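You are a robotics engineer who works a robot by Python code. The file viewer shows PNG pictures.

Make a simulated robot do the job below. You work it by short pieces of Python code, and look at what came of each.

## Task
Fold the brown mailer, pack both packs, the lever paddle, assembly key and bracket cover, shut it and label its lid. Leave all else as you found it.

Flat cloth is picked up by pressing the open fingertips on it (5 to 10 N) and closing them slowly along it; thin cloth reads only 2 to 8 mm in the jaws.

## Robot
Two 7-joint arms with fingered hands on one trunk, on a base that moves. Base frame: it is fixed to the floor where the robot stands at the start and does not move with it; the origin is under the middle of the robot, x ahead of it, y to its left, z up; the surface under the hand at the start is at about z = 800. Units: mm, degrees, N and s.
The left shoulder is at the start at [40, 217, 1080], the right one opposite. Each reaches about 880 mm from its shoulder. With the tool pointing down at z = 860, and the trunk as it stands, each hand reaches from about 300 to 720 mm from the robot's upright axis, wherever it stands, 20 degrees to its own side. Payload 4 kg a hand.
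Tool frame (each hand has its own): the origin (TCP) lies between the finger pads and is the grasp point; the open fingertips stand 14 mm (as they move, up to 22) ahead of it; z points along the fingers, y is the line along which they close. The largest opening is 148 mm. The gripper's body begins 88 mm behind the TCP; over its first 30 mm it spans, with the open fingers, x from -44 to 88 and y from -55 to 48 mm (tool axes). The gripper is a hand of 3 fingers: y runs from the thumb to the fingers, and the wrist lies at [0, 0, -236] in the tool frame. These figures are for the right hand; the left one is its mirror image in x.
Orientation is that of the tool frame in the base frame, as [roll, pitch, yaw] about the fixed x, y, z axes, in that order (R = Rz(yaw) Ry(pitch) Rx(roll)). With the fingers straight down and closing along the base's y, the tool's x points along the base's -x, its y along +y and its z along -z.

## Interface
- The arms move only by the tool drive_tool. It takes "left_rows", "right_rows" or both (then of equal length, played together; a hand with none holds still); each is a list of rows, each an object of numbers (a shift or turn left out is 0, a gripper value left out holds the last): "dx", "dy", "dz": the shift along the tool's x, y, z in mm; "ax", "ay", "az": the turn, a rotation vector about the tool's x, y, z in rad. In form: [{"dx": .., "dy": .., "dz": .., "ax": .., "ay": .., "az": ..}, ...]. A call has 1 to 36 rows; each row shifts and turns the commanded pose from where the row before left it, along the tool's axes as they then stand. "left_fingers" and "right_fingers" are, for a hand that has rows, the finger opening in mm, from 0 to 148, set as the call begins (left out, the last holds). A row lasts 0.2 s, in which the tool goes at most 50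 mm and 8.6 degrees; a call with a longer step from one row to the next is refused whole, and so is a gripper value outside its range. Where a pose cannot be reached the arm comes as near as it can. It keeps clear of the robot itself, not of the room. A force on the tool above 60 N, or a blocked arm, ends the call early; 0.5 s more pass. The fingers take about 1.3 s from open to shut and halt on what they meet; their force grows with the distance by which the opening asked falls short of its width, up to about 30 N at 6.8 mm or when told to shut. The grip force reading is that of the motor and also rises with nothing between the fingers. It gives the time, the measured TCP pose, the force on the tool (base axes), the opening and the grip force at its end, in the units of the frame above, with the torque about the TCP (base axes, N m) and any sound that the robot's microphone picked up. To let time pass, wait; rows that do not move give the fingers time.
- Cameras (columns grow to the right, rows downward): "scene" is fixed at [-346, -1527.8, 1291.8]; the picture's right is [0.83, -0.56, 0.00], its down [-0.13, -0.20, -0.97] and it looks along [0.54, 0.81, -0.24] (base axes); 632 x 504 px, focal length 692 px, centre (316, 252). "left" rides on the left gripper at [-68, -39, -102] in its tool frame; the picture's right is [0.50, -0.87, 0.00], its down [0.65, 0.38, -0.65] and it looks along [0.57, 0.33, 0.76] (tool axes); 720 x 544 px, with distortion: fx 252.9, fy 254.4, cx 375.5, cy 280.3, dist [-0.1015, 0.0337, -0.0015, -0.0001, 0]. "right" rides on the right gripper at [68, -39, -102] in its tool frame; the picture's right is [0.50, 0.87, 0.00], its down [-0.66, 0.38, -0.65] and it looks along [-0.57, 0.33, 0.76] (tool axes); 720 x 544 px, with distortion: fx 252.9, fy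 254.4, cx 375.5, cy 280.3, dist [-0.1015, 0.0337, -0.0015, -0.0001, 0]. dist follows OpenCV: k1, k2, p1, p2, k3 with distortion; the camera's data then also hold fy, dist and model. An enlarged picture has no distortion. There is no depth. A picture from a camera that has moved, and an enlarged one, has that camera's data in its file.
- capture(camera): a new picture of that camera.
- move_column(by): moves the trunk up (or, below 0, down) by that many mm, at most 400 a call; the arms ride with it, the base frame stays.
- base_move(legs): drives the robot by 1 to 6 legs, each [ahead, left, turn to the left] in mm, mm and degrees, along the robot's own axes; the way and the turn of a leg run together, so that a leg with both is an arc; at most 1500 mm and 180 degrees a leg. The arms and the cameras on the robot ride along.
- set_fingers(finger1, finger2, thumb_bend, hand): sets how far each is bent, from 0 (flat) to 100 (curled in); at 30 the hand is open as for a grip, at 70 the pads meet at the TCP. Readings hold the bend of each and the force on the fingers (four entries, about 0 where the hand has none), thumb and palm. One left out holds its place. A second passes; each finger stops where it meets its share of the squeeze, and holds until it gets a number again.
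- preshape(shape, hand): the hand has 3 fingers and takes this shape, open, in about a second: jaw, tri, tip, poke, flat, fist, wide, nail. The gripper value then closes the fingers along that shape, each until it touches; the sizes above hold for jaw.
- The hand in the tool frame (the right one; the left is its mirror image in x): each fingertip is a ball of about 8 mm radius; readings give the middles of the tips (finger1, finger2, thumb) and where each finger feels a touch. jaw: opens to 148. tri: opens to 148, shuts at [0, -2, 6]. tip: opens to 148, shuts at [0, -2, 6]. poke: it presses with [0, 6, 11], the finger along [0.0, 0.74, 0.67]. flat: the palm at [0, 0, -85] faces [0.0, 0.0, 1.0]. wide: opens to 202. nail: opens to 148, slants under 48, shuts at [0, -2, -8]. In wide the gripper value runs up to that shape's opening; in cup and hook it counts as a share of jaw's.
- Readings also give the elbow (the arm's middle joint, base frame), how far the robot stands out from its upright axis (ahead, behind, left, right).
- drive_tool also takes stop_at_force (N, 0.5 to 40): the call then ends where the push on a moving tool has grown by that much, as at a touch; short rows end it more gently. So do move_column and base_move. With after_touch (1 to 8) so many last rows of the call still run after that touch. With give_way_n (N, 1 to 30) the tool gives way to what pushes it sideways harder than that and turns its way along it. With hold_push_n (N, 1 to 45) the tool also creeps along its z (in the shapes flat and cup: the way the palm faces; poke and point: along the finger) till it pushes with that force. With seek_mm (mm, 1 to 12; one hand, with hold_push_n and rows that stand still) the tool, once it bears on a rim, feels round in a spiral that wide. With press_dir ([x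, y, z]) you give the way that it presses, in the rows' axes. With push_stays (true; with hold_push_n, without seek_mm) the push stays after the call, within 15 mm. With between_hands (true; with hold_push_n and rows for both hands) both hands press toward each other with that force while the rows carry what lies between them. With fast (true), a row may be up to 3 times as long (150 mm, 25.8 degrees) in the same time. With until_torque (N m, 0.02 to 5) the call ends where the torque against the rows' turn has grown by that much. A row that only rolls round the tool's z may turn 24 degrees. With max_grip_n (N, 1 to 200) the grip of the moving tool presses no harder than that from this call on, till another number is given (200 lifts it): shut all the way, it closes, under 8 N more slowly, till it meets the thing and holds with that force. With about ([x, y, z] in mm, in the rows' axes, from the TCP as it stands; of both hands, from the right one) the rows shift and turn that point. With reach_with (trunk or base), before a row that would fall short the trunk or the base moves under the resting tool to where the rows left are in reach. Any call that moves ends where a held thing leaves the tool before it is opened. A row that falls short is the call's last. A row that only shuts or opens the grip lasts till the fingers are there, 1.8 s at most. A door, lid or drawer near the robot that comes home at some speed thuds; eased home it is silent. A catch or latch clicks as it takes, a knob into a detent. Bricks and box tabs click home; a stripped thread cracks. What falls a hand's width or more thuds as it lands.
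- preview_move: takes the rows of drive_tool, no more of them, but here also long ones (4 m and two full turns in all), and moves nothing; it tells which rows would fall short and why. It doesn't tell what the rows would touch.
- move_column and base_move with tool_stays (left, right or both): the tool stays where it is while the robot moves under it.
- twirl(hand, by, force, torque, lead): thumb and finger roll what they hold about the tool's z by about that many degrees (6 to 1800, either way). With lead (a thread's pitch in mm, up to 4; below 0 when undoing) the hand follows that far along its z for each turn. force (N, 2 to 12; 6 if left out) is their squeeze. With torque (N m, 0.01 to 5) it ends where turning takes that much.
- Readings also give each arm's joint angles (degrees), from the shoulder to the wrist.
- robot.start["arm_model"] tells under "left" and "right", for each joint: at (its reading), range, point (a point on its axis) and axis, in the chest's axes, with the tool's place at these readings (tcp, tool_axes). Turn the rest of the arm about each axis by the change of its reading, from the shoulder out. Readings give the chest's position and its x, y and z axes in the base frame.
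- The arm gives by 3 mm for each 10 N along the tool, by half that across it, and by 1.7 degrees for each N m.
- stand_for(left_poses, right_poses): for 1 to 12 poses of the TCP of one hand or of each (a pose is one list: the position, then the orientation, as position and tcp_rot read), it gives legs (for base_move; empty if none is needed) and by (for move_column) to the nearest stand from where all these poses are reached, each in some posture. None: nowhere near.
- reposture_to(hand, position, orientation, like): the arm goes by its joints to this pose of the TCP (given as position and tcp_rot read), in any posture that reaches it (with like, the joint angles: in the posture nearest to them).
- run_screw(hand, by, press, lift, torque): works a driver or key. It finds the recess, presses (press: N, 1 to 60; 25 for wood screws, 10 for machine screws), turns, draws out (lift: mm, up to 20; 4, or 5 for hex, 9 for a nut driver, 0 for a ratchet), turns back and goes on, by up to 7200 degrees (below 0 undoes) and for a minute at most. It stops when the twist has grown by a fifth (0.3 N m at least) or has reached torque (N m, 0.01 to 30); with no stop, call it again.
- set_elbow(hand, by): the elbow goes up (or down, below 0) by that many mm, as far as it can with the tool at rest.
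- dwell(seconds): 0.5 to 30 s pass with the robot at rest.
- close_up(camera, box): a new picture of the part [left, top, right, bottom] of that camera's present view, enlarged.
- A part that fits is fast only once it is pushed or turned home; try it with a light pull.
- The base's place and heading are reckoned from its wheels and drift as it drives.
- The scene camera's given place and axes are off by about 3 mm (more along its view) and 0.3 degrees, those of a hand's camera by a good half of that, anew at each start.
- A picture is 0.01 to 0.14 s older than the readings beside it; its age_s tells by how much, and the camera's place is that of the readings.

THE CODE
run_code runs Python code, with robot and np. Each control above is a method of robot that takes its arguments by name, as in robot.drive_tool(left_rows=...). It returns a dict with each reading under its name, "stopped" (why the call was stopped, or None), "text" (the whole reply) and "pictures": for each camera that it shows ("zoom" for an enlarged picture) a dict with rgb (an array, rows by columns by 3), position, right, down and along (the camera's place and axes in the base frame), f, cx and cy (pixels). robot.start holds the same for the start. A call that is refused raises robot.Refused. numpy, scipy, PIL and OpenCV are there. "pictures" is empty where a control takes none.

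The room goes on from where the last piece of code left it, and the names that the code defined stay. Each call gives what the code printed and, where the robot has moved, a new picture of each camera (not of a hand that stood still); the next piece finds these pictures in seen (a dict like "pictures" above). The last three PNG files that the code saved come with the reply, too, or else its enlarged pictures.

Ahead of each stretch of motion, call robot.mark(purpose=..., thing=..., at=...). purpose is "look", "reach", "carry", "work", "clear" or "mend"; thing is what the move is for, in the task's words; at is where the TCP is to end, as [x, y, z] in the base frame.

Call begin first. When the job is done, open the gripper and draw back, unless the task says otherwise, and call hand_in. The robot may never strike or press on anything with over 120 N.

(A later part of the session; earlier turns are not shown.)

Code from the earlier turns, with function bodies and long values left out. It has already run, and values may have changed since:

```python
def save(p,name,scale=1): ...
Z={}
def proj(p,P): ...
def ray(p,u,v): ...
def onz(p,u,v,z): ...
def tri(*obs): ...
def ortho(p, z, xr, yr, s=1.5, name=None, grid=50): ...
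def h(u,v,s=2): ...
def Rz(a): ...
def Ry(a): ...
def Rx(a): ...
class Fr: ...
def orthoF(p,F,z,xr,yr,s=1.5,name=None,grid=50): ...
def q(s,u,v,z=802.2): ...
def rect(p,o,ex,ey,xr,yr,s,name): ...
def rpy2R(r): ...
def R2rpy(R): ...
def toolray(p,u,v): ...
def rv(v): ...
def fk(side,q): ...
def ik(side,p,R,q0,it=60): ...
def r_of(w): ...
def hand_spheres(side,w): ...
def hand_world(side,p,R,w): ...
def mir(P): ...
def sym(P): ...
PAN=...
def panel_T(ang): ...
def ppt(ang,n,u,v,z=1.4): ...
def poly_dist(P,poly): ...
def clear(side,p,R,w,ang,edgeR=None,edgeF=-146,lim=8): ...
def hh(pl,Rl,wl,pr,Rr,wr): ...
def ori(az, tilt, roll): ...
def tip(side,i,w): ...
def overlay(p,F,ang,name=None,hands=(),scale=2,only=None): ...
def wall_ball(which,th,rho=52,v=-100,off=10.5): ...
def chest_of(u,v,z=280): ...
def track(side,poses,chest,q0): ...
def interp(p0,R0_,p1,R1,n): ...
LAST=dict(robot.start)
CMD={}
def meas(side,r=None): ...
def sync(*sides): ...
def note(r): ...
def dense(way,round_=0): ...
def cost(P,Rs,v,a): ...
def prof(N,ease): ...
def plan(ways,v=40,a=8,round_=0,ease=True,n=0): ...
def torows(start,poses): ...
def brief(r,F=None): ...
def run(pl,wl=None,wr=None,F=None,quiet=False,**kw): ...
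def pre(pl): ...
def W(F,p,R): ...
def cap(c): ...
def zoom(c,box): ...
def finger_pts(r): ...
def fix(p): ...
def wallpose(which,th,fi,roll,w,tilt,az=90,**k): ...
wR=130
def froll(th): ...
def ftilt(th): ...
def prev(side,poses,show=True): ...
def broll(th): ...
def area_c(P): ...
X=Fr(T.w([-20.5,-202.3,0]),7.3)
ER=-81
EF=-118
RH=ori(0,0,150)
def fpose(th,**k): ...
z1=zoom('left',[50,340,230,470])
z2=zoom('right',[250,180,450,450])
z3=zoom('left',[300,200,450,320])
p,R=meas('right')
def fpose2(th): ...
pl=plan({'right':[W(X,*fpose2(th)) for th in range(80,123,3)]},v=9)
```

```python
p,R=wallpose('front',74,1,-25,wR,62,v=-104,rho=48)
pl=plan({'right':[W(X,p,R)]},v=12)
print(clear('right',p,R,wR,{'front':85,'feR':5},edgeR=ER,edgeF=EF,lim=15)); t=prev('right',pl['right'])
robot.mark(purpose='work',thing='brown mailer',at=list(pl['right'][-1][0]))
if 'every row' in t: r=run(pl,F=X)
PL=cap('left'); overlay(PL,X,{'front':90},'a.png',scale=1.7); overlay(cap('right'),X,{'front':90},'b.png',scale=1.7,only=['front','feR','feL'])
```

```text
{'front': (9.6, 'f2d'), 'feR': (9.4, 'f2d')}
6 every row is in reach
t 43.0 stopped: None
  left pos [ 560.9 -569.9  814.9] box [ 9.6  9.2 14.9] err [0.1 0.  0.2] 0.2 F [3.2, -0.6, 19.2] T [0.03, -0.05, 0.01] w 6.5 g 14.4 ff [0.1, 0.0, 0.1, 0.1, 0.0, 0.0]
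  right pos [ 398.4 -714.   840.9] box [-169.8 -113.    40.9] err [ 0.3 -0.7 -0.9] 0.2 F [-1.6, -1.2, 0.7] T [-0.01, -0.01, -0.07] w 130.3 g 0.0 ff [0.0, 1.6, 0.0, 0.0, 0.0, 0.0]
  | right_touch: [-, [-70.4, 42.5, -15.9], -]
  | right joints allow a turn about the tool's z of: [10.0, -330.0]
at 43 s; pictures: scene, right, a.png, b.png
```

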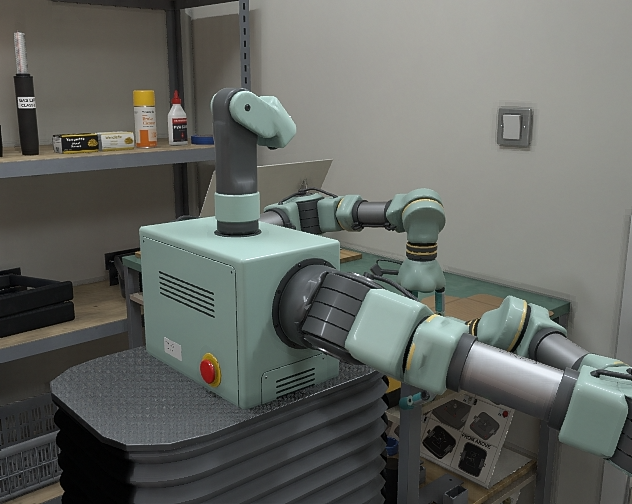

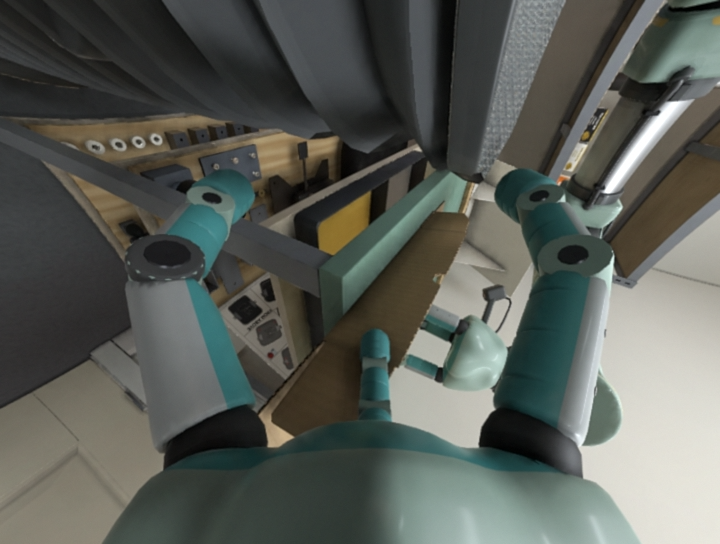

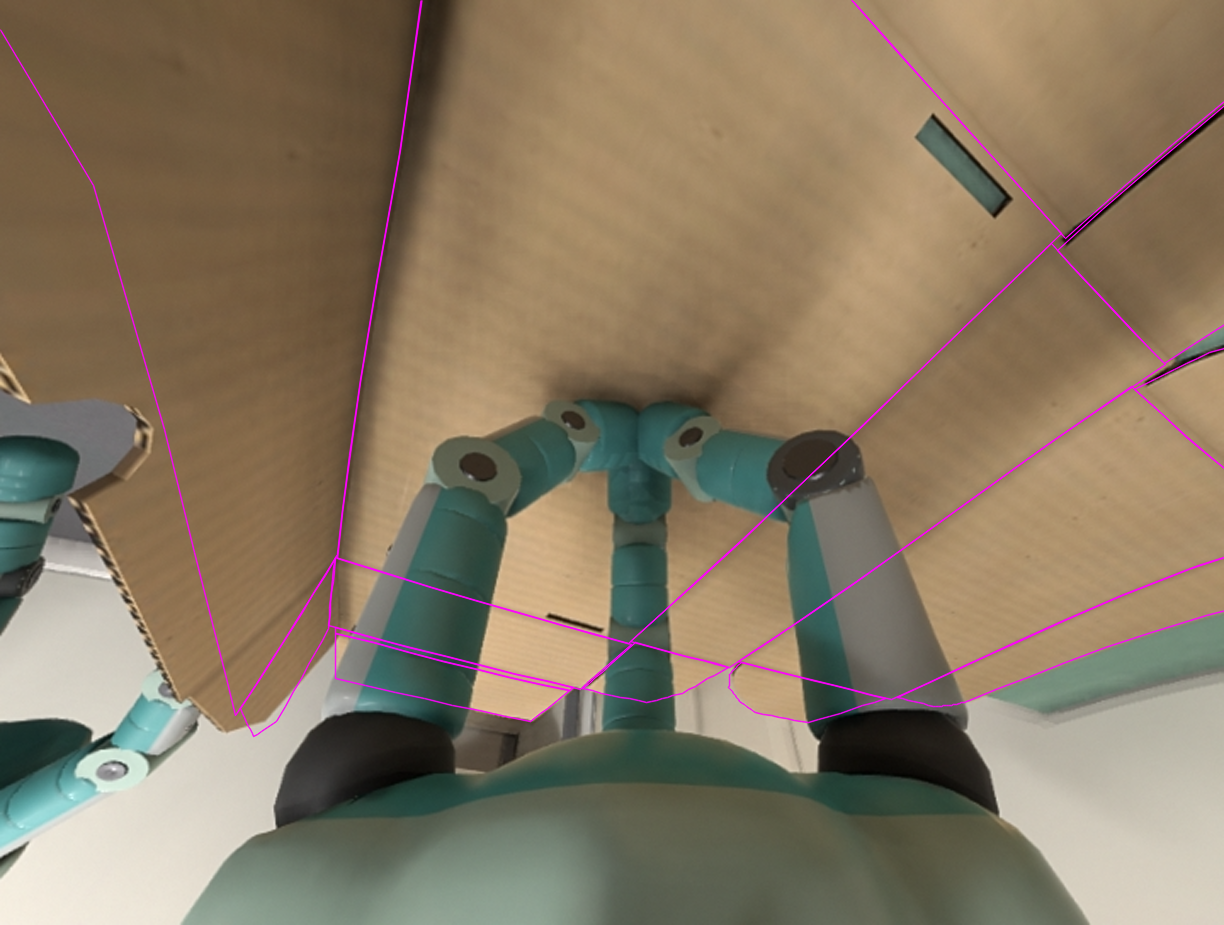

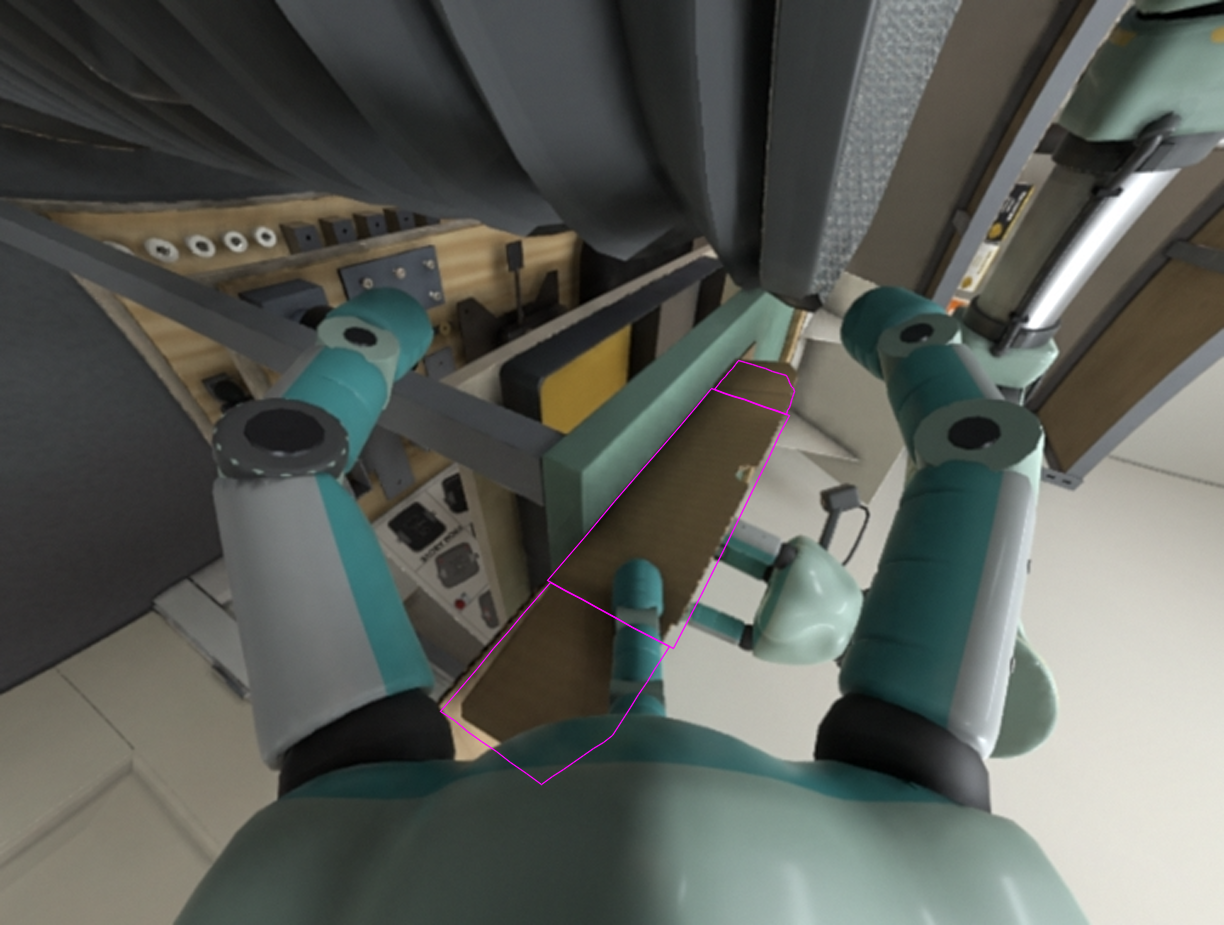

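```python
for s in (2,8):
    r=note(robot.dwell(seconds=s)); print(LAST['time_s'],LAST['right_ft_force'],LAST['right_finger forces'],LAST.get('right_touch'),LAST['left_ft_force'])
def fit_angle(p,F,ang,name,pt,uv,rng=(0,180)):
    best=[]
    for a in np.arange(*rng,0.5):
        A=dict(ang); A[name]=a; best.append((np.linalg.norm(proj(p,F.w(ppt(A,name,*pt)))-uv),a))
    return min(b for b in best if np.isfinite(b[0]))
print(fit_angle(PL,X,{},'front',(-141,-10),np.array([72,503])/1.7))
```

```text
45.0 [-1.3, 0.0, -0.2] [0.1, 1.6, 0.0, 0.0, 0.1, 0.0] [None, [-72.3, 42.7, -15.6], None] [2.8, -1.5, 18.5]
53.0 [-1.1, -0.5, -0.1] [0.1, 1.7, 0.0, 0.0, 0.1, 0.0] [None, [-71.3, 43.1, -16.6], None] [2.2, -1.1, 18.0]
(np.float64(6.81662945227974), np.float64(75.5))
at 53 s; pictures: scene
```

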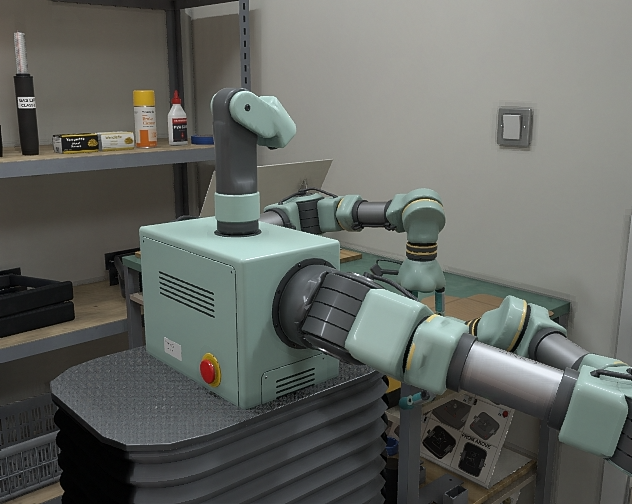

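```python
def dist_panel(side,p,R,w,ang,names):
    C,rad,N=hand_world(side,p,R,w); T_=panel_T(ang); best=(1e9,None,None)
    for n in names:
        Rp,tp=T_[n]; L=(C-tp)@Rp; d=np.hypot(poly_dist(L[:,:2],PAN[n][2]),L[:,2]-1.4)-1.4-rad; i=d.argmin()
        if d[i]<best[0]: best=(d[i],n,N[i])
    return best
def touch(side,R,w,ang,name,uv,ref=(0,0,6),gap=0,sgn=-1,also=()):
    # hand pose that touches the panel from its outer face (sgn -1), ref point over flat coordinates uv
    Rp,tp=panel_T(ang)[name]; c=Rp@np.array([*uv,1.4])+tp; n=sgn*Rp[:,2]
    for d in np.arange(70,0,-0.5):
        p=c+n*d-R@np.array(ref,float)
        if dist_panel(side,p,R,w,ang,(name,)+tuple(also))[0]<=gap: break
    return p
RC=ori(90,30,0)
for th in (40,50,70,90,110,130,150,170):
    p=touch('right',RC,2,{'front':th},'front',(-126,-70)); print(th,p,dist_panel('right',p,RC,2,{'front':th},['front']),clear('right',p,RC,2,{'front':th},edgeR=ER,edgeF=EF),hh(np.array([38,9,15.]),RH,3,p,RC,2),clear('left',np.array([38,9,15.]),RH,3,{'front':th}).get('front'))
pA=touch('right',RC,2,{'front':45},'front',(-126,-70),gap=3)
pl=plan({'left':[(CMD['left'][0]+X.R@np.array([28,0,0]),CMD['left'][1])],'right':[W(X,[-185,-100,50],ori(90,45,0)@Rz(10)),W(X,pA,RC)]},round_=15,n=12)
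t=prev('right',pl['right'])
for i,(p,R) in enumerate(pl['right']): print(i,X.l(p),clear('right',X.l(p),X.R.T@R,max(2,130-i*20),{'front':45},edgeR=ER,edgeF=EF),clear('right',X.l(p),X.R.T@R,max(2,130-i*8),{'front':45},edgeR=ER,edgeF=EF))
```

```text
40 [-158.8  -73.   -13.6] (np.float64(-9.270137732908214), 'front', 'f2p') {'front': (-9.3, 'f2p')} (139.9, 'f1p', 'f2p') None
50 [-159.1  -73.     3. ] (np.float64(-0.01448626538383202), 'front', 'f2p') {'front': (-0.0, 'f2p')} (138.3, 'f1p', 'f2p') None
70 [-122.3  -73.    44.3] (np.float64(-0.03990619646385518), 'front', 'f2m') {'front': (-0.0, 'f2m')} (102.0, 'body', 'f2p') None
90 [-91.5 -73.   58.6] (np.float64(-0.11687836487033465), 'front', 'f2d') {'front': (-0.1, 'f2d'), 'feR': (6.9, 'thm')} (75.9, 'body', 'f2p') None
110 [-70.8 -73.   60.8] (np.float64(-0.4546338096616047), 'front', 'f2d') {'front': (-0.5, 'f2d')} (61.2, 'body', 'f2p') None
130 [-50.9 -73.   55.1] (np.float64(-0.42445341172574835), 'front', 'f2d') {'front': (-0.4, 'f2d')} (49.1, 'body', 'f2p') None
150 [-35.5 -73.   43.9] (np.float64(-0.2971143170299637), 'front', 'thd') {'front': (-0.3, 'thd')} (45.3, 'body', 'f2p') None
170 [-25.1 -73.   28.9] (np.float64(-0.3316348885549285), 'front', 'thd') {'front': (-0.3, 'thd')} (48.1, 'body', 'f2p') None
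12 right hand would fall short: row 2, 3, 4, 5 (row 2: joint 4 at its end (1 is at the shoulder); short by 4.0 mm and 3.0 degrees; the last pose is in reach with the trunk moved by -100.0 mm; with reach_with the robot looks for a place from which the rows are in reach)
0 [-171.1 -111.4   42.4] {'front': (4.9, 'f2d'), 'feR': (7.1, 'f2d')} {'front': (4.9, 'f2d'), 'feR': (7.1, 'f2d')}
1 [-173.1 -109.7   43.5] {'front': (-2.7, 'f2d'), 'feR': (1.3, 'f2d')} {'front': (2.0, 'f2d'), 'feR': (5.7, 'f2d')}
2 [-175.7 -107.6   44.9] {'front': (-7.0, 'f2d'), 'feR': (1.3, 'f2d')} {'front': (-1.0, 'f2d'), 'feR': (4.6, 'f2d')}
3 [-178.3 -105.5   46.4] {'front': (5.8, 'f2d')} {'front': (-4.1, 'f2d'), 'feR': (7.0, 'f2d')}
4 [-180.9 -103.4   47.8] {} {'front': (-1.2, 'f2d')}
5 [-183.  -101.2   48.4] {} {'front': (4.3, 'f2d')}
6 [-182.5  -97.5   44.6] {} {'front': (6.3, 'f2d')}
7 [-177.4  -91.7   32.8] {} {'front': (4.9, 'f2d')}
8 [-172.1  -85.9   20.7] {} {'front': (-1.9, 'f2m')}
9 [-166.7  -80.     8.5] {'front': (3.2, 'f2p')} {'front': (-9.2, 'f2m')}
10 [-162.4  -75.3   -1.3] {'front': (-1.3, 'f2p')} {'front': (-8.3, 'f2p'), 'table': (7.7, 'f2d')}
11 [-160.3  -73.    -6.1] {'front': (-3.8, 'f2p')} {'front': (-11.6, 'f2p')}
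at 53 s; pictures: scene
```

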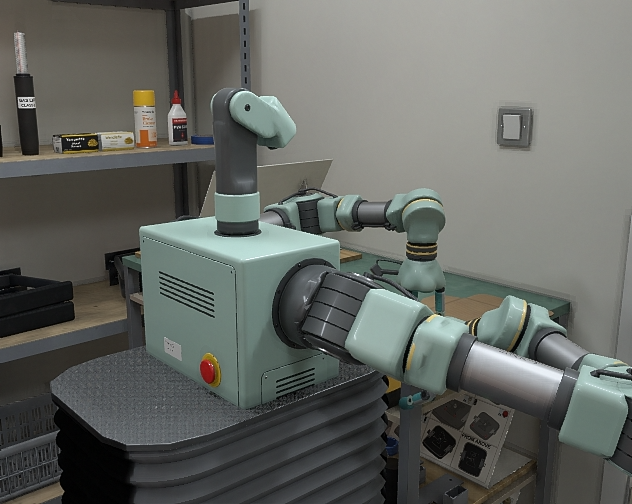

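```python
def Rslant(az,tilt,roll=0): return Rz(az-90)@ori(90,tilt,0)@Rz(-roll)
def fp3(th,gap=0):
    R=Rslant(np.interp(th,[50,130],[80,90]),np.interp(th,[50,90,130,170],[65,52,38,30]),np.interp(th,[50,130],[0,10]))
    return touch('right',R,2,{'front':th},'front',(-125,np.interp(th,[50,110],[-50,-65])),gap=gap),R
for th in (45,60,75,90,110,130,150,170):
    p,R=fp3(th); print(th,p,clear('right',p,R,2,{'front':th},edgeR=ER,edgeF=EF),hh(np.array([38,9,15.]),RH,3,p,R,2))
pA,RA=fp3(50)
pl=plan({'left':[(CMD['left'][0]+X.R@np.array([28,0,0]),CMD['left'][1])],'right':[W(X,[-168,-90,36],Rslant(85,63,-12)),W(X,pA,RA)]},round_=15,n=10)
t=prev('right',pl['right']+[W(X,*fp3(th)) for th in range(60,171,10)]); print(LAST['right_joint angles'])
if 'every row' in t:
    robot.mark(purpose='work',thing='brown mailer',at=list(pl['right'][-1][0]))
    r=run(pl,wr=2,F=X)
    PL=cap('left'); overlay(PL,X,{'front':50},'a.png',scale=1.7)
```

```text
45 [-153.1  -55.4   -2.1] {'front': (-0.3, 'f2p'), 'feR': (-0.5, 'f2p')} (145.0, 'f1p', 'f2p')
60 [-143.6  -57.7   23.4] {'front': (-0.2, 'f2p'), 'feR': (6.2, 'f2p')} (134.1, 'f1p', 'f2p')
75 [-117.7  -61.2   45.9] {'front': (-0.0, 'f2m')} (107.5, 'body', 'f2p')
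90 [-92.9 -64.7  56.1] {'front': (-0.1, 'f2m')} (85.6, 'body', 'f2p')
110 [-70.4 -69.2  58.5] {'front': (-0.4, 'f2d'), 'feR': (3.1, 'thp')} (67.1, 'body', 'f2p')
130 [-51.9 -68.7  54.2] {'front': (-0.1, 'thd'), 'feR': (6.9, 'thp')} (49.8, 'body', 'f2p')
150 [-36.8 -68.4  44. ] {'front': (-0.5, 'thd')} (41.8, 'body', 'f2p')
170 [-26.2 -68.   29.2] {'front': (-0.0, 'thd')} (40.0, 'body', 'f2p')
22 right hand would fall short: row 2, 3, 6, 8 (row 2: joint 4 at its end (1 is at the shoulder); short by 4.0 mm and 2.0 degrees; another posture of the arm reaches the last pose; with reach_with the robot looks for a place from which the rows are in reach)
[56.3, 71.8, -62.9, 144.1, -81.7, 44.9, 158.4]
at 53 s; pictures: scene
```

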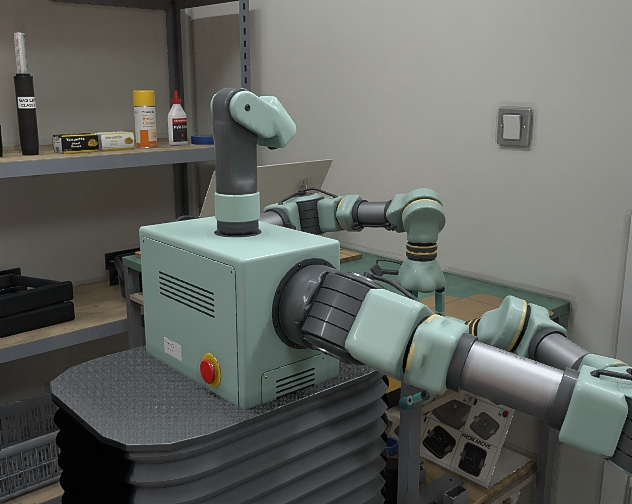

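```python
def fp3(th,gap=0):
    R=Rslant(90,np.interp(th,[55,90,130,170],[70,56,40,30]),np.interp(th,[50,130],[0,15]))
    return touch('right',R,2,{'front':th},'front',(-125,np.interp(th,[50,110],[-62,-68])),gap=gap),R
pA,RA=fp3(57)
pl=plan({'left':[(CMD['left'][0]+X.R@np.array([28,0,0]),CMD['left'][1])],'right':[W(X,pA,RA)]},n=10)
t=prev('right',pl['right']+[W(X,*fp3(th)) for th in range(60,171,10)]); print(pA,clear('right',pA,RA,2,{'front':57},edgeR=ER,edgeF=EF))
if 'every row' in t:
    robot.mark(purpose='work',thing='brown mailer',at=list(pl['right'][-1][0]))
    r=run(pl,wr=2,F=X)
    PL=cap('left'); overlay(PL,X,{'front':57},'a.png',scale=1.7)
```

```text
22 every row is in reach
[-150.8  -68.3   14.4] {'front': (-0.3, 'f2p'), 'feR': (-5.1, 'body')}
t 55.7 stopped: None
  left pos [ 583.2 -565.3  816.7] box [32.3 11.  16.7] err [-5.4  1.   2. ] 0.6 F [-7.8, -0.1, 19.5] T [0.04, 0.07, 0.02] w 6.5 g 15.5 ff [0.0, 0.0, 0.1, 0.0, 0.0, 0.1]
  right pos [ 411.  -667.8  815.9] box [-151.5  -68.8   15.9] err [-0.6 -0.6  1.5] 0.4 F [0.7, -0.5, 0.3] T [0.01, 0.01, 0.01] w 68.2 g 0.0 ff [0.0, 0.1, 0.0, 0.1, 0.0, 0.0]
  | left joints allow a turn about the tool's z of: [270.0, -100.0]
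  | right joints allow a turn about the tool's z of: [40.0, -300.0]
at 56 s; pictures: scene, right, left, a.png
```

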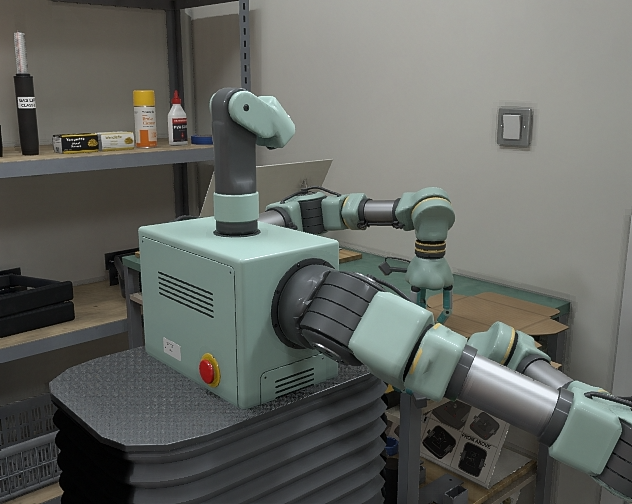

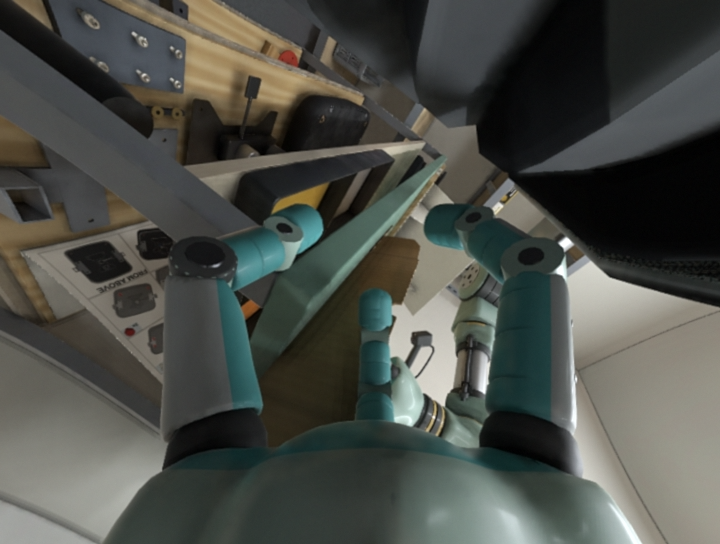

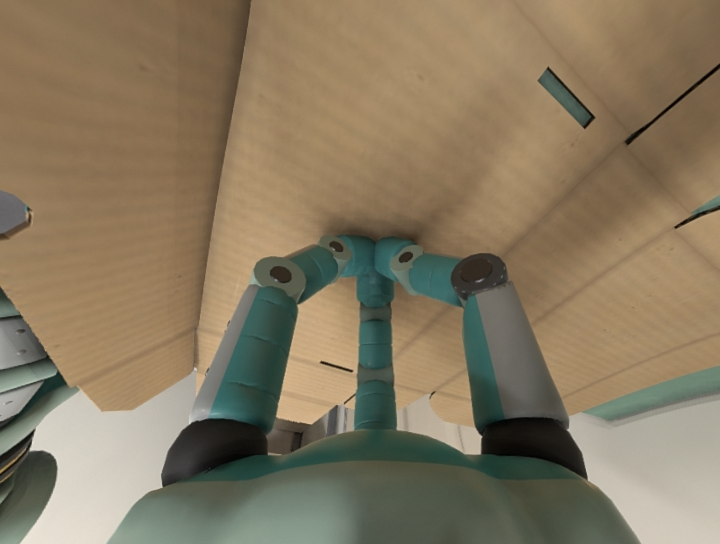

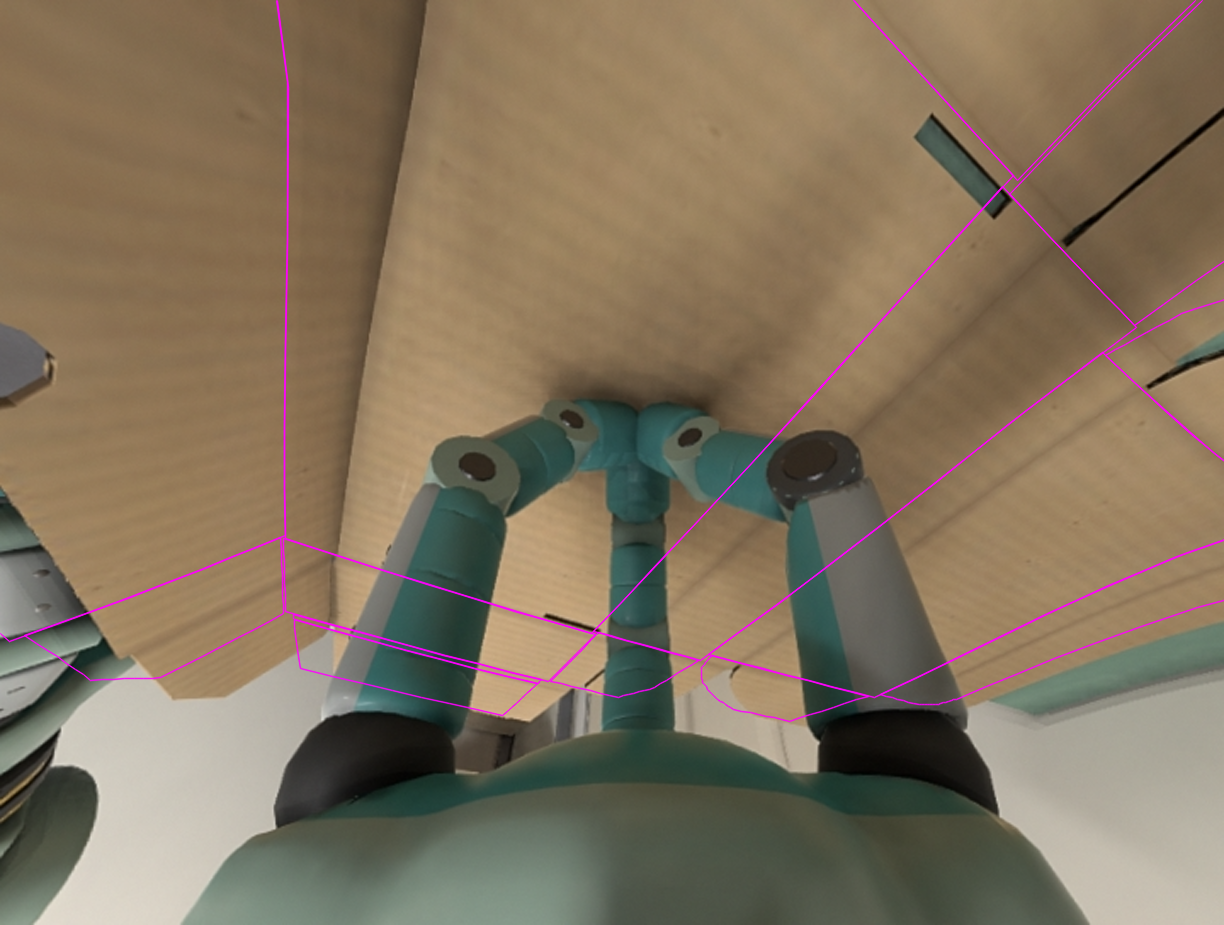

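```python
r=robot.capture(camera='left')
X=Fr(X.w([22.7,1.8,0]),7.3)
Z['e1']=zoom('left',[0,0,720,460]); orthoF(Z['e1'],X,2.8,(-100,200),(-280,140),2.5,'b.png')
print(fit_angle(PL,X,{},'front',(-141,-112.5),np.array([120,657])/1.7),fit_angle(PL,X,{},'front',(-131,0),np.array([52,368])/1.7))
overlay(PL,X,{'front':52},'a.png',scale=1.7); overlay(cap('right'),X,{'front':52},'c.png',scale=1.7,only=['front','feR','feL'])
```

```text
(np.float64(3.8097605300401307), np.float64(58.0)) (np.float64(7.687211240067545), np.float64(60.5))
at 58 s; pictures: b.png, a.png, c.png
```

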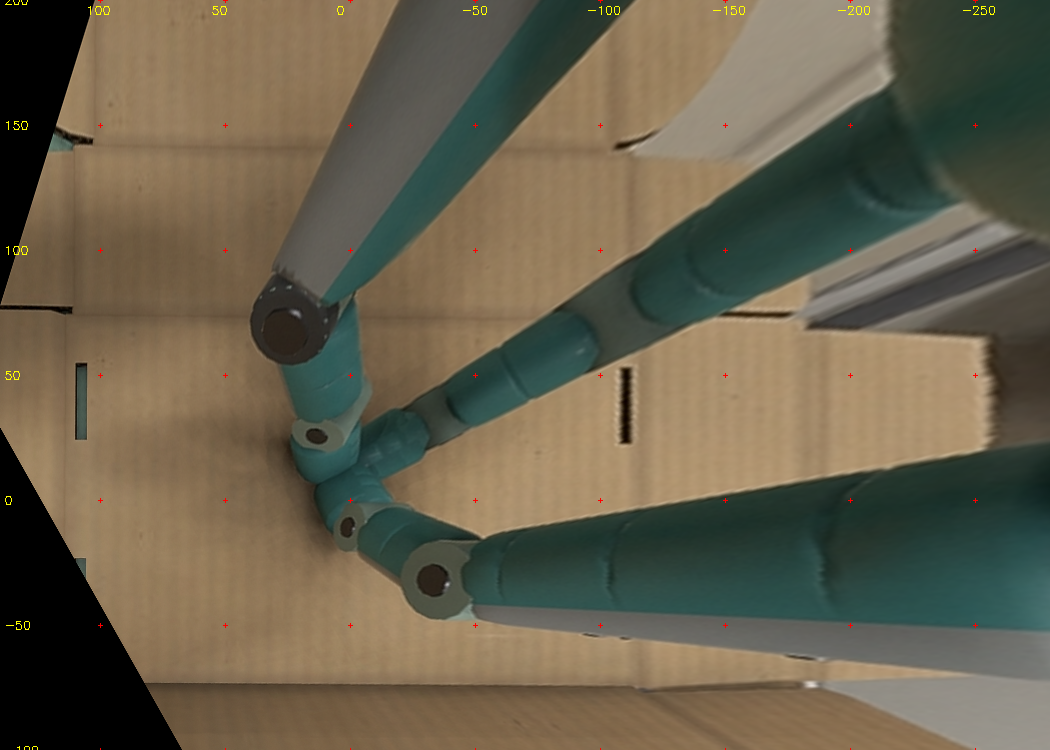

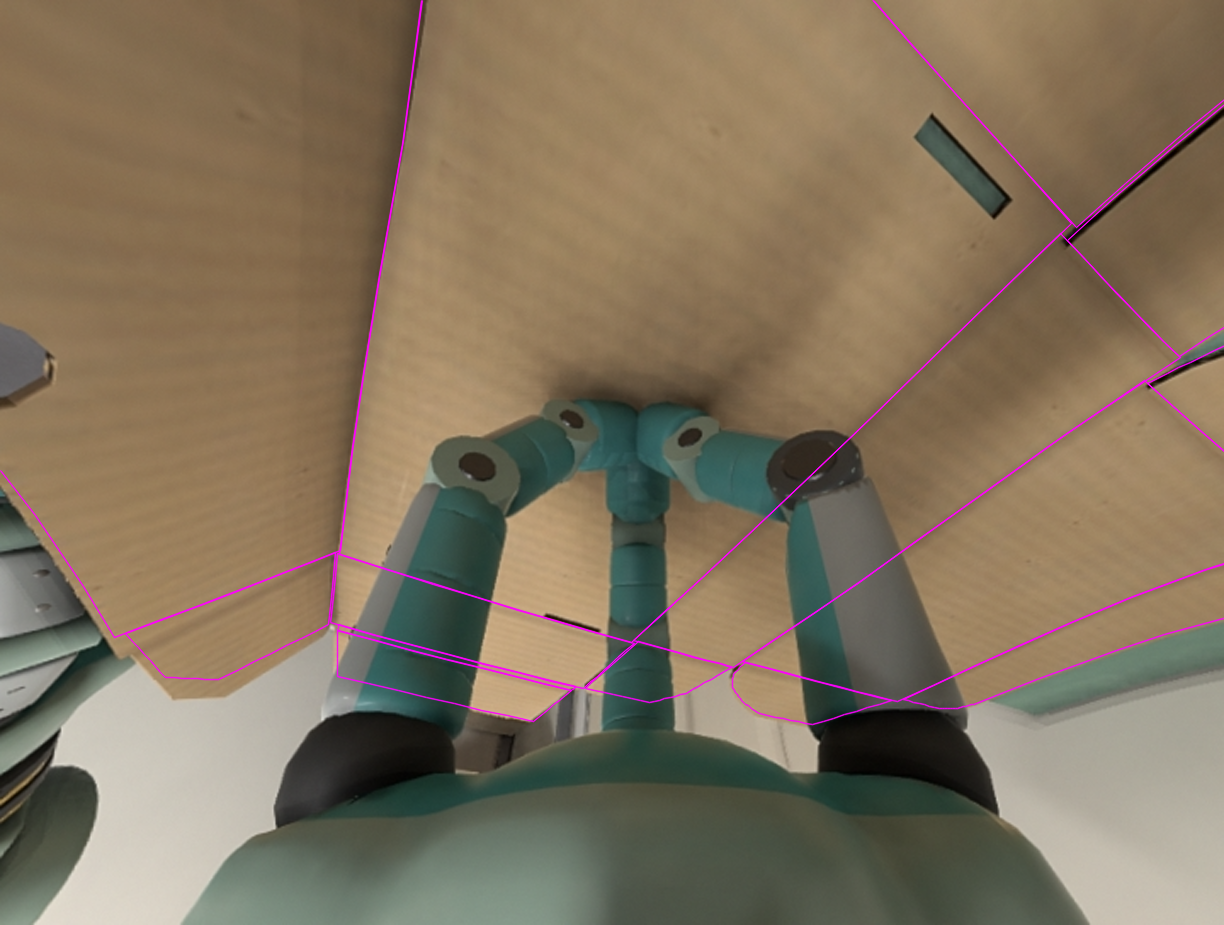

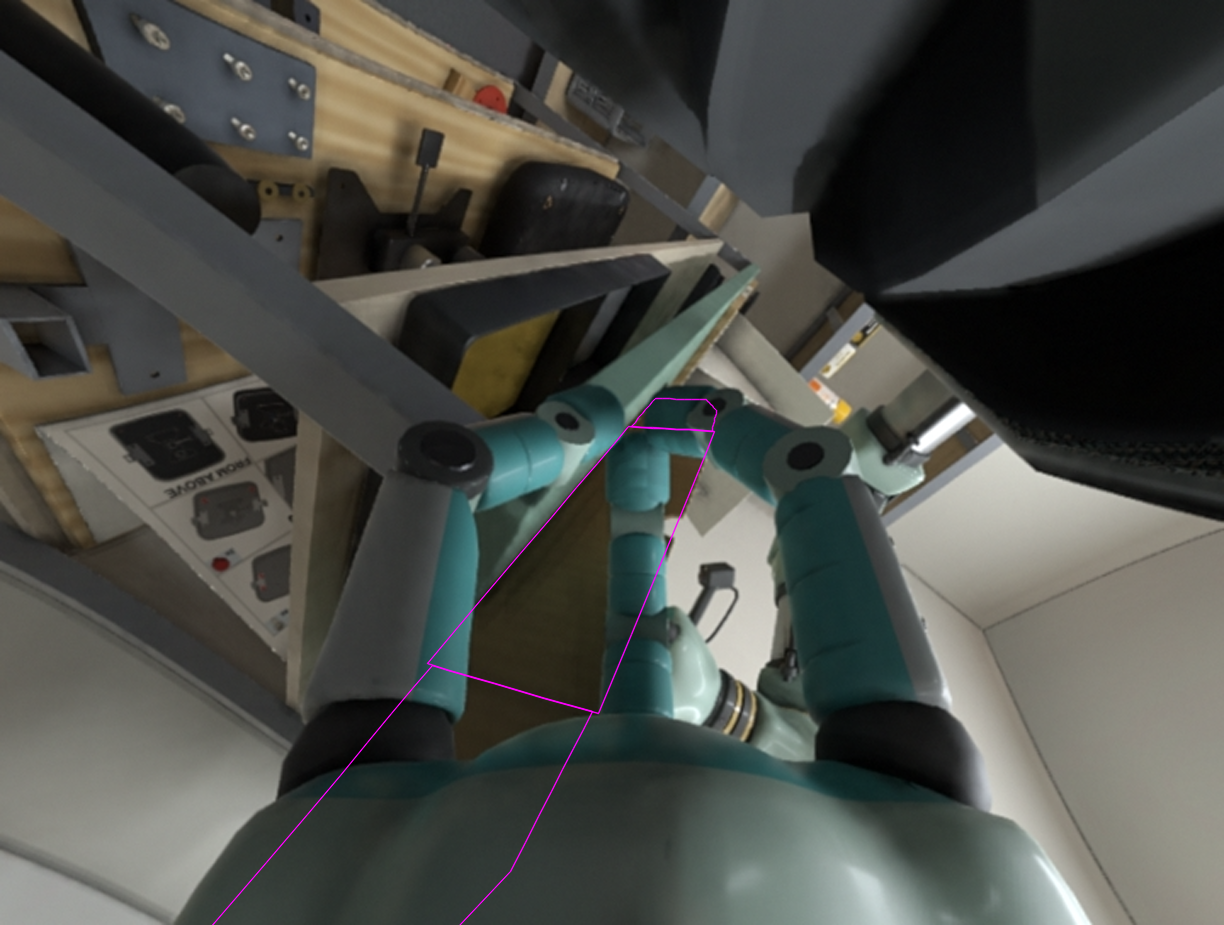

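```python
X=Fr(X.w([0,-1,0]),7.3); EF=-141; ER=-82
def lean(side,R1,pivot,shift=(0,0,0),n=8):
    p0,Ra=CMD[side]; c=p0+Ra@np.array(pivot,float); out=[]
    for k,(_,R) in enumerate(interp(p0,Ra,p0,R1,n)): out.append((c+np.array(shift)*(k+1)/n-R@np.array(pivot,float),R))
    return out
RLf=ori(180,22,150)
wl=lean('left',X.R@RLf,RH.T@np.array([3,0,-6]),shift=X.R@np.array([-5,0,0]),n=9)
pLb=np.array([9.6,10,15])+np.array([3,0,-6])-RLf@(RH.T@np.array([3,0,-6]))
for th in (110,130,150,165):
    p,R=fp3(th); print(th,hh(pLb,RLf,0,p,R,2),clear('left',pLb,RLf,0,{'front':th}))
plR=plan({'right':[W(X,*fp3(th)) for th in range(62,141,6)]},v=12)['right']
pl={'left':wl+[wl[-1]]*(len(plR)-len(wl)),'right':plR}
t=prev('right',plR); t2=prev('left',wl)
if 'every row' in t and 'every row' in t2:
    robot.mark(purpose='work',thing='brown mailer',at=list(X.w(fp3(165)[0])))
    r=run(pl,F=X); print(LAST['left_fingertips'],LAST['right_fingertips'])
    PL=cap('left'); overlay(PL,X,{'front':140},'a.png',scale=1.7); overlay(cap('right'),X,{'front':140},'b.png',scale=1.7,only=['front','feR','feL','floor'])
```

```text
110 (76.5, 'f1p', 'f2d') {'floor': (-2.2, 'f2d'), 'table': (0.6, 'f2d')}
130 (62.7, 'body', 'f2p') {'floor': (-2.2, 'f2d'), 'table': (0.6, 'f2d')}
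150 (51.9, 'body', 'f2p') {'floor': (-2.2, 'f2d'), 'table': (0.6, 'f2d')}
165 (48.2, 'body', 'f2p') {'floor': (-2.2, 'f2d'), 'front': (3.6, 'f1d'), 'table': (0.6, 'f2d')}
14 every row is in reach
9 every row is in reach
t 61.0 stopped: None
  left pos [ 587.6 -564.3  815.8] box [14.1 10.6 15.8] err [1.5 2.3 0.4] 0.8 F [6.9, 1.1, 18.5] T [0.06, -0.14, -0.02] w 6.9 g 17.7 ff [0.0, 0.0, 0.0, 0.0, 31.3, 0.0]
  right pos [ 537.2 -654.   851.8] box [-47.3 -72.   51.8] err [-2.9 -0.7  1.8] 0.3 F [-4.0, -0.9, 2.4] T [-0.01, 0.06, 0.0] w 0.0 g 29.7 ff [0.0, 0.0, 0.1, 0.0, 0.1, 0.0]
  | left_touch: [-, -, [1.7, -3.5, 6.6]]
  | left joints allow a turn about the tool's z of: [240.0, -120.0]
  | right joints allow a turn about the tool's z of: [50.0, -290.0]
[[-4.8, 3.1, 4.3], [5.2, 2.5, 2.8], [-0.3, -5.7, 3.2]] [[5.1, 3.0, 4.9], [-3.7, 3.2, 5.5], [0.1, -4.5, 4.3]]
at 61 s; pictures: scene, right, left, a.png, b.png
```

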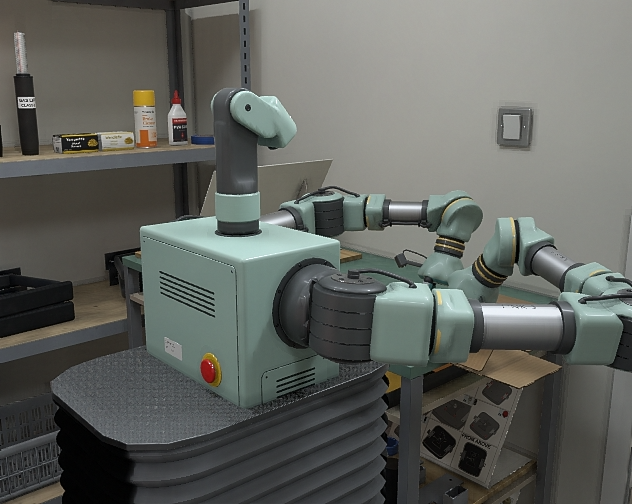

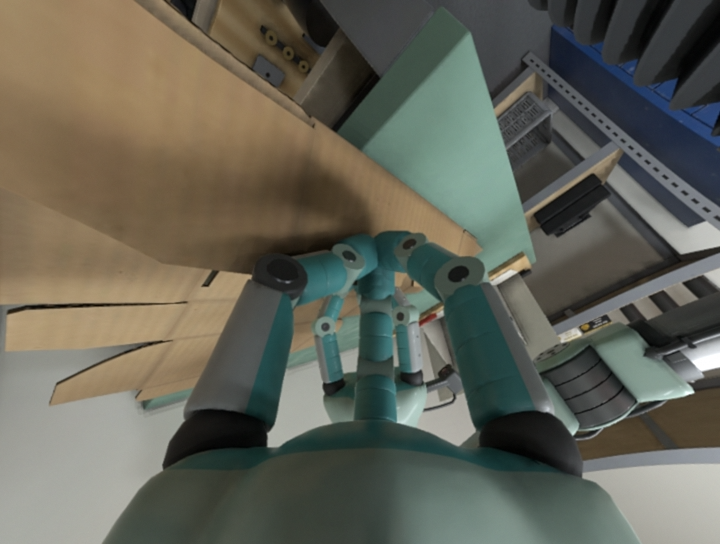

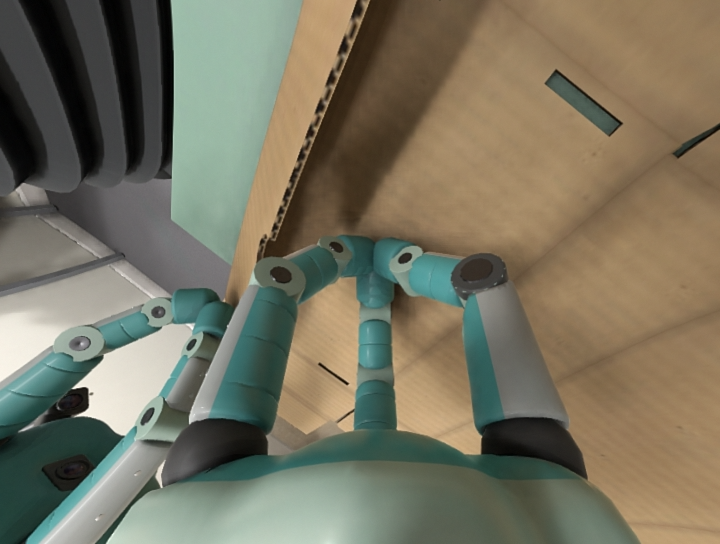

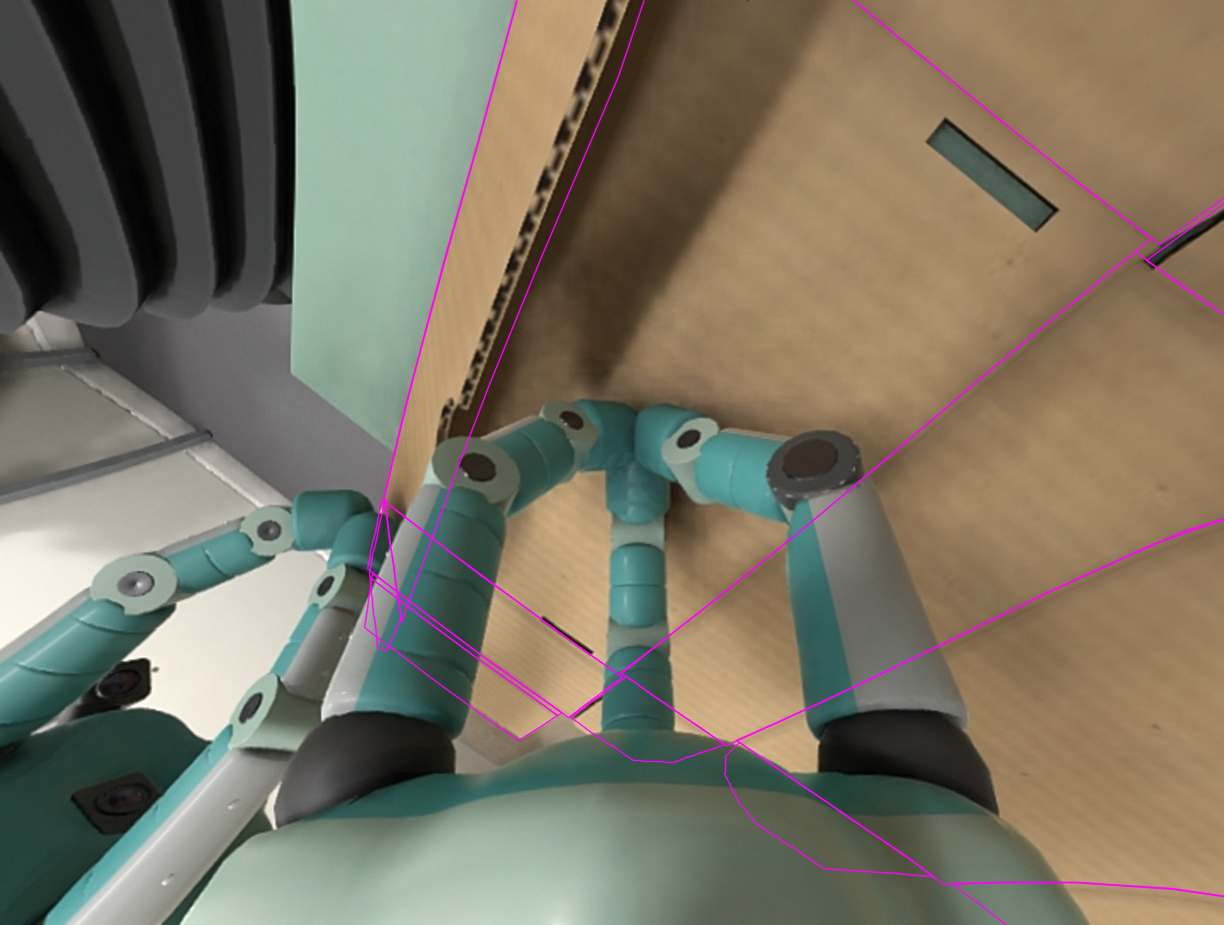

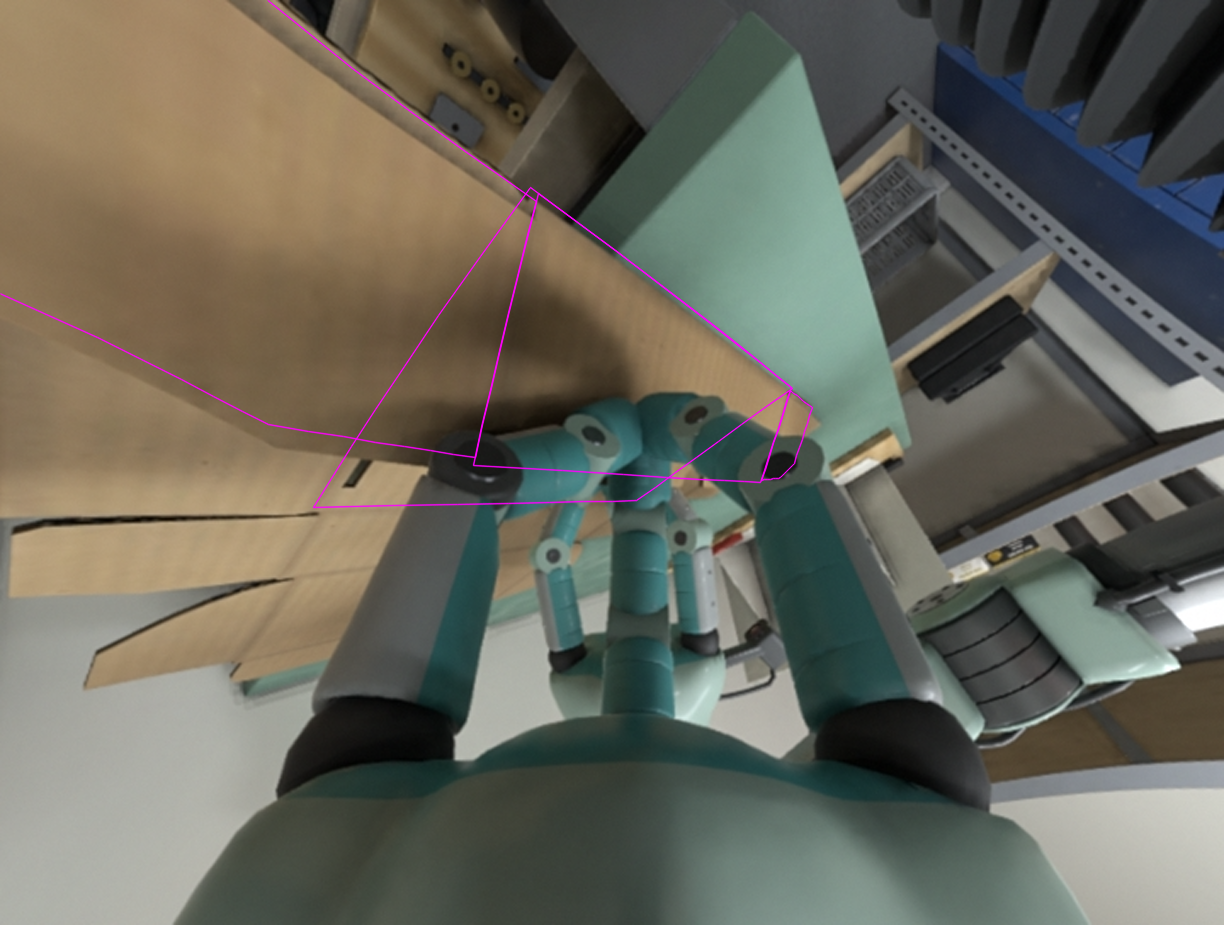

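```python
def fp4(th):
    p,R=fp3(th); return p+np.array([1,0,-2.]),R
pl=plan({'right':[W(X,*fp4(th)) for th in range(145,171,5)]},v=6); pl['right']+=[pl['right'][-1]]*2
r=run(pl,F=X,stop_at_force=5)
PL=cap('left'); overlay(PL,X,{'front':165},'a.png',scale=1.7); overlay(cap('right'),X,{'front':165},'b.png',scale=1.7,only=['front','feR','feL','floor'])
```

```text
t 62.2 stopped: stopped in row 4 (right hand): the force on the tool changed by as much as was asked; the commanded pose now lies on the row's line, as far along as the tool got
  left pos [ 588.8 -564.4  816.5] box [15.3 10.3 16.5] err [2.7 2.2 1.1] 0.6 F [-1.0, -0.4, 2.4] T [0.02, 0.03, 0.0] w 6.8 g 17.2 ff [0.1, 0.0, 0.0, 0.1, 0.0, 0.0]
  right pos [ 541.2 -653.9  850.1] box [-43.3 -72.4  50.1] err [-17.7  -3.7  22.9] 6.7 F [-1.3, -0.9, 3.7] T [-0.01, -0.01, -0.02] w 0.0 g 30.1 ff [0.1, 0.0, 0.0, 0.1, 0.0, 0.0]
  | right joints allow a turn about the tool's z of: [50.0, -290.0]
  | stopped in row 4 (right hand): the force on the tool changed by as much as was asked; the commanded pose now lies on the row's line, as far along as the tool got
at 62 s; pictures: scene, right, a.png, b.png
```

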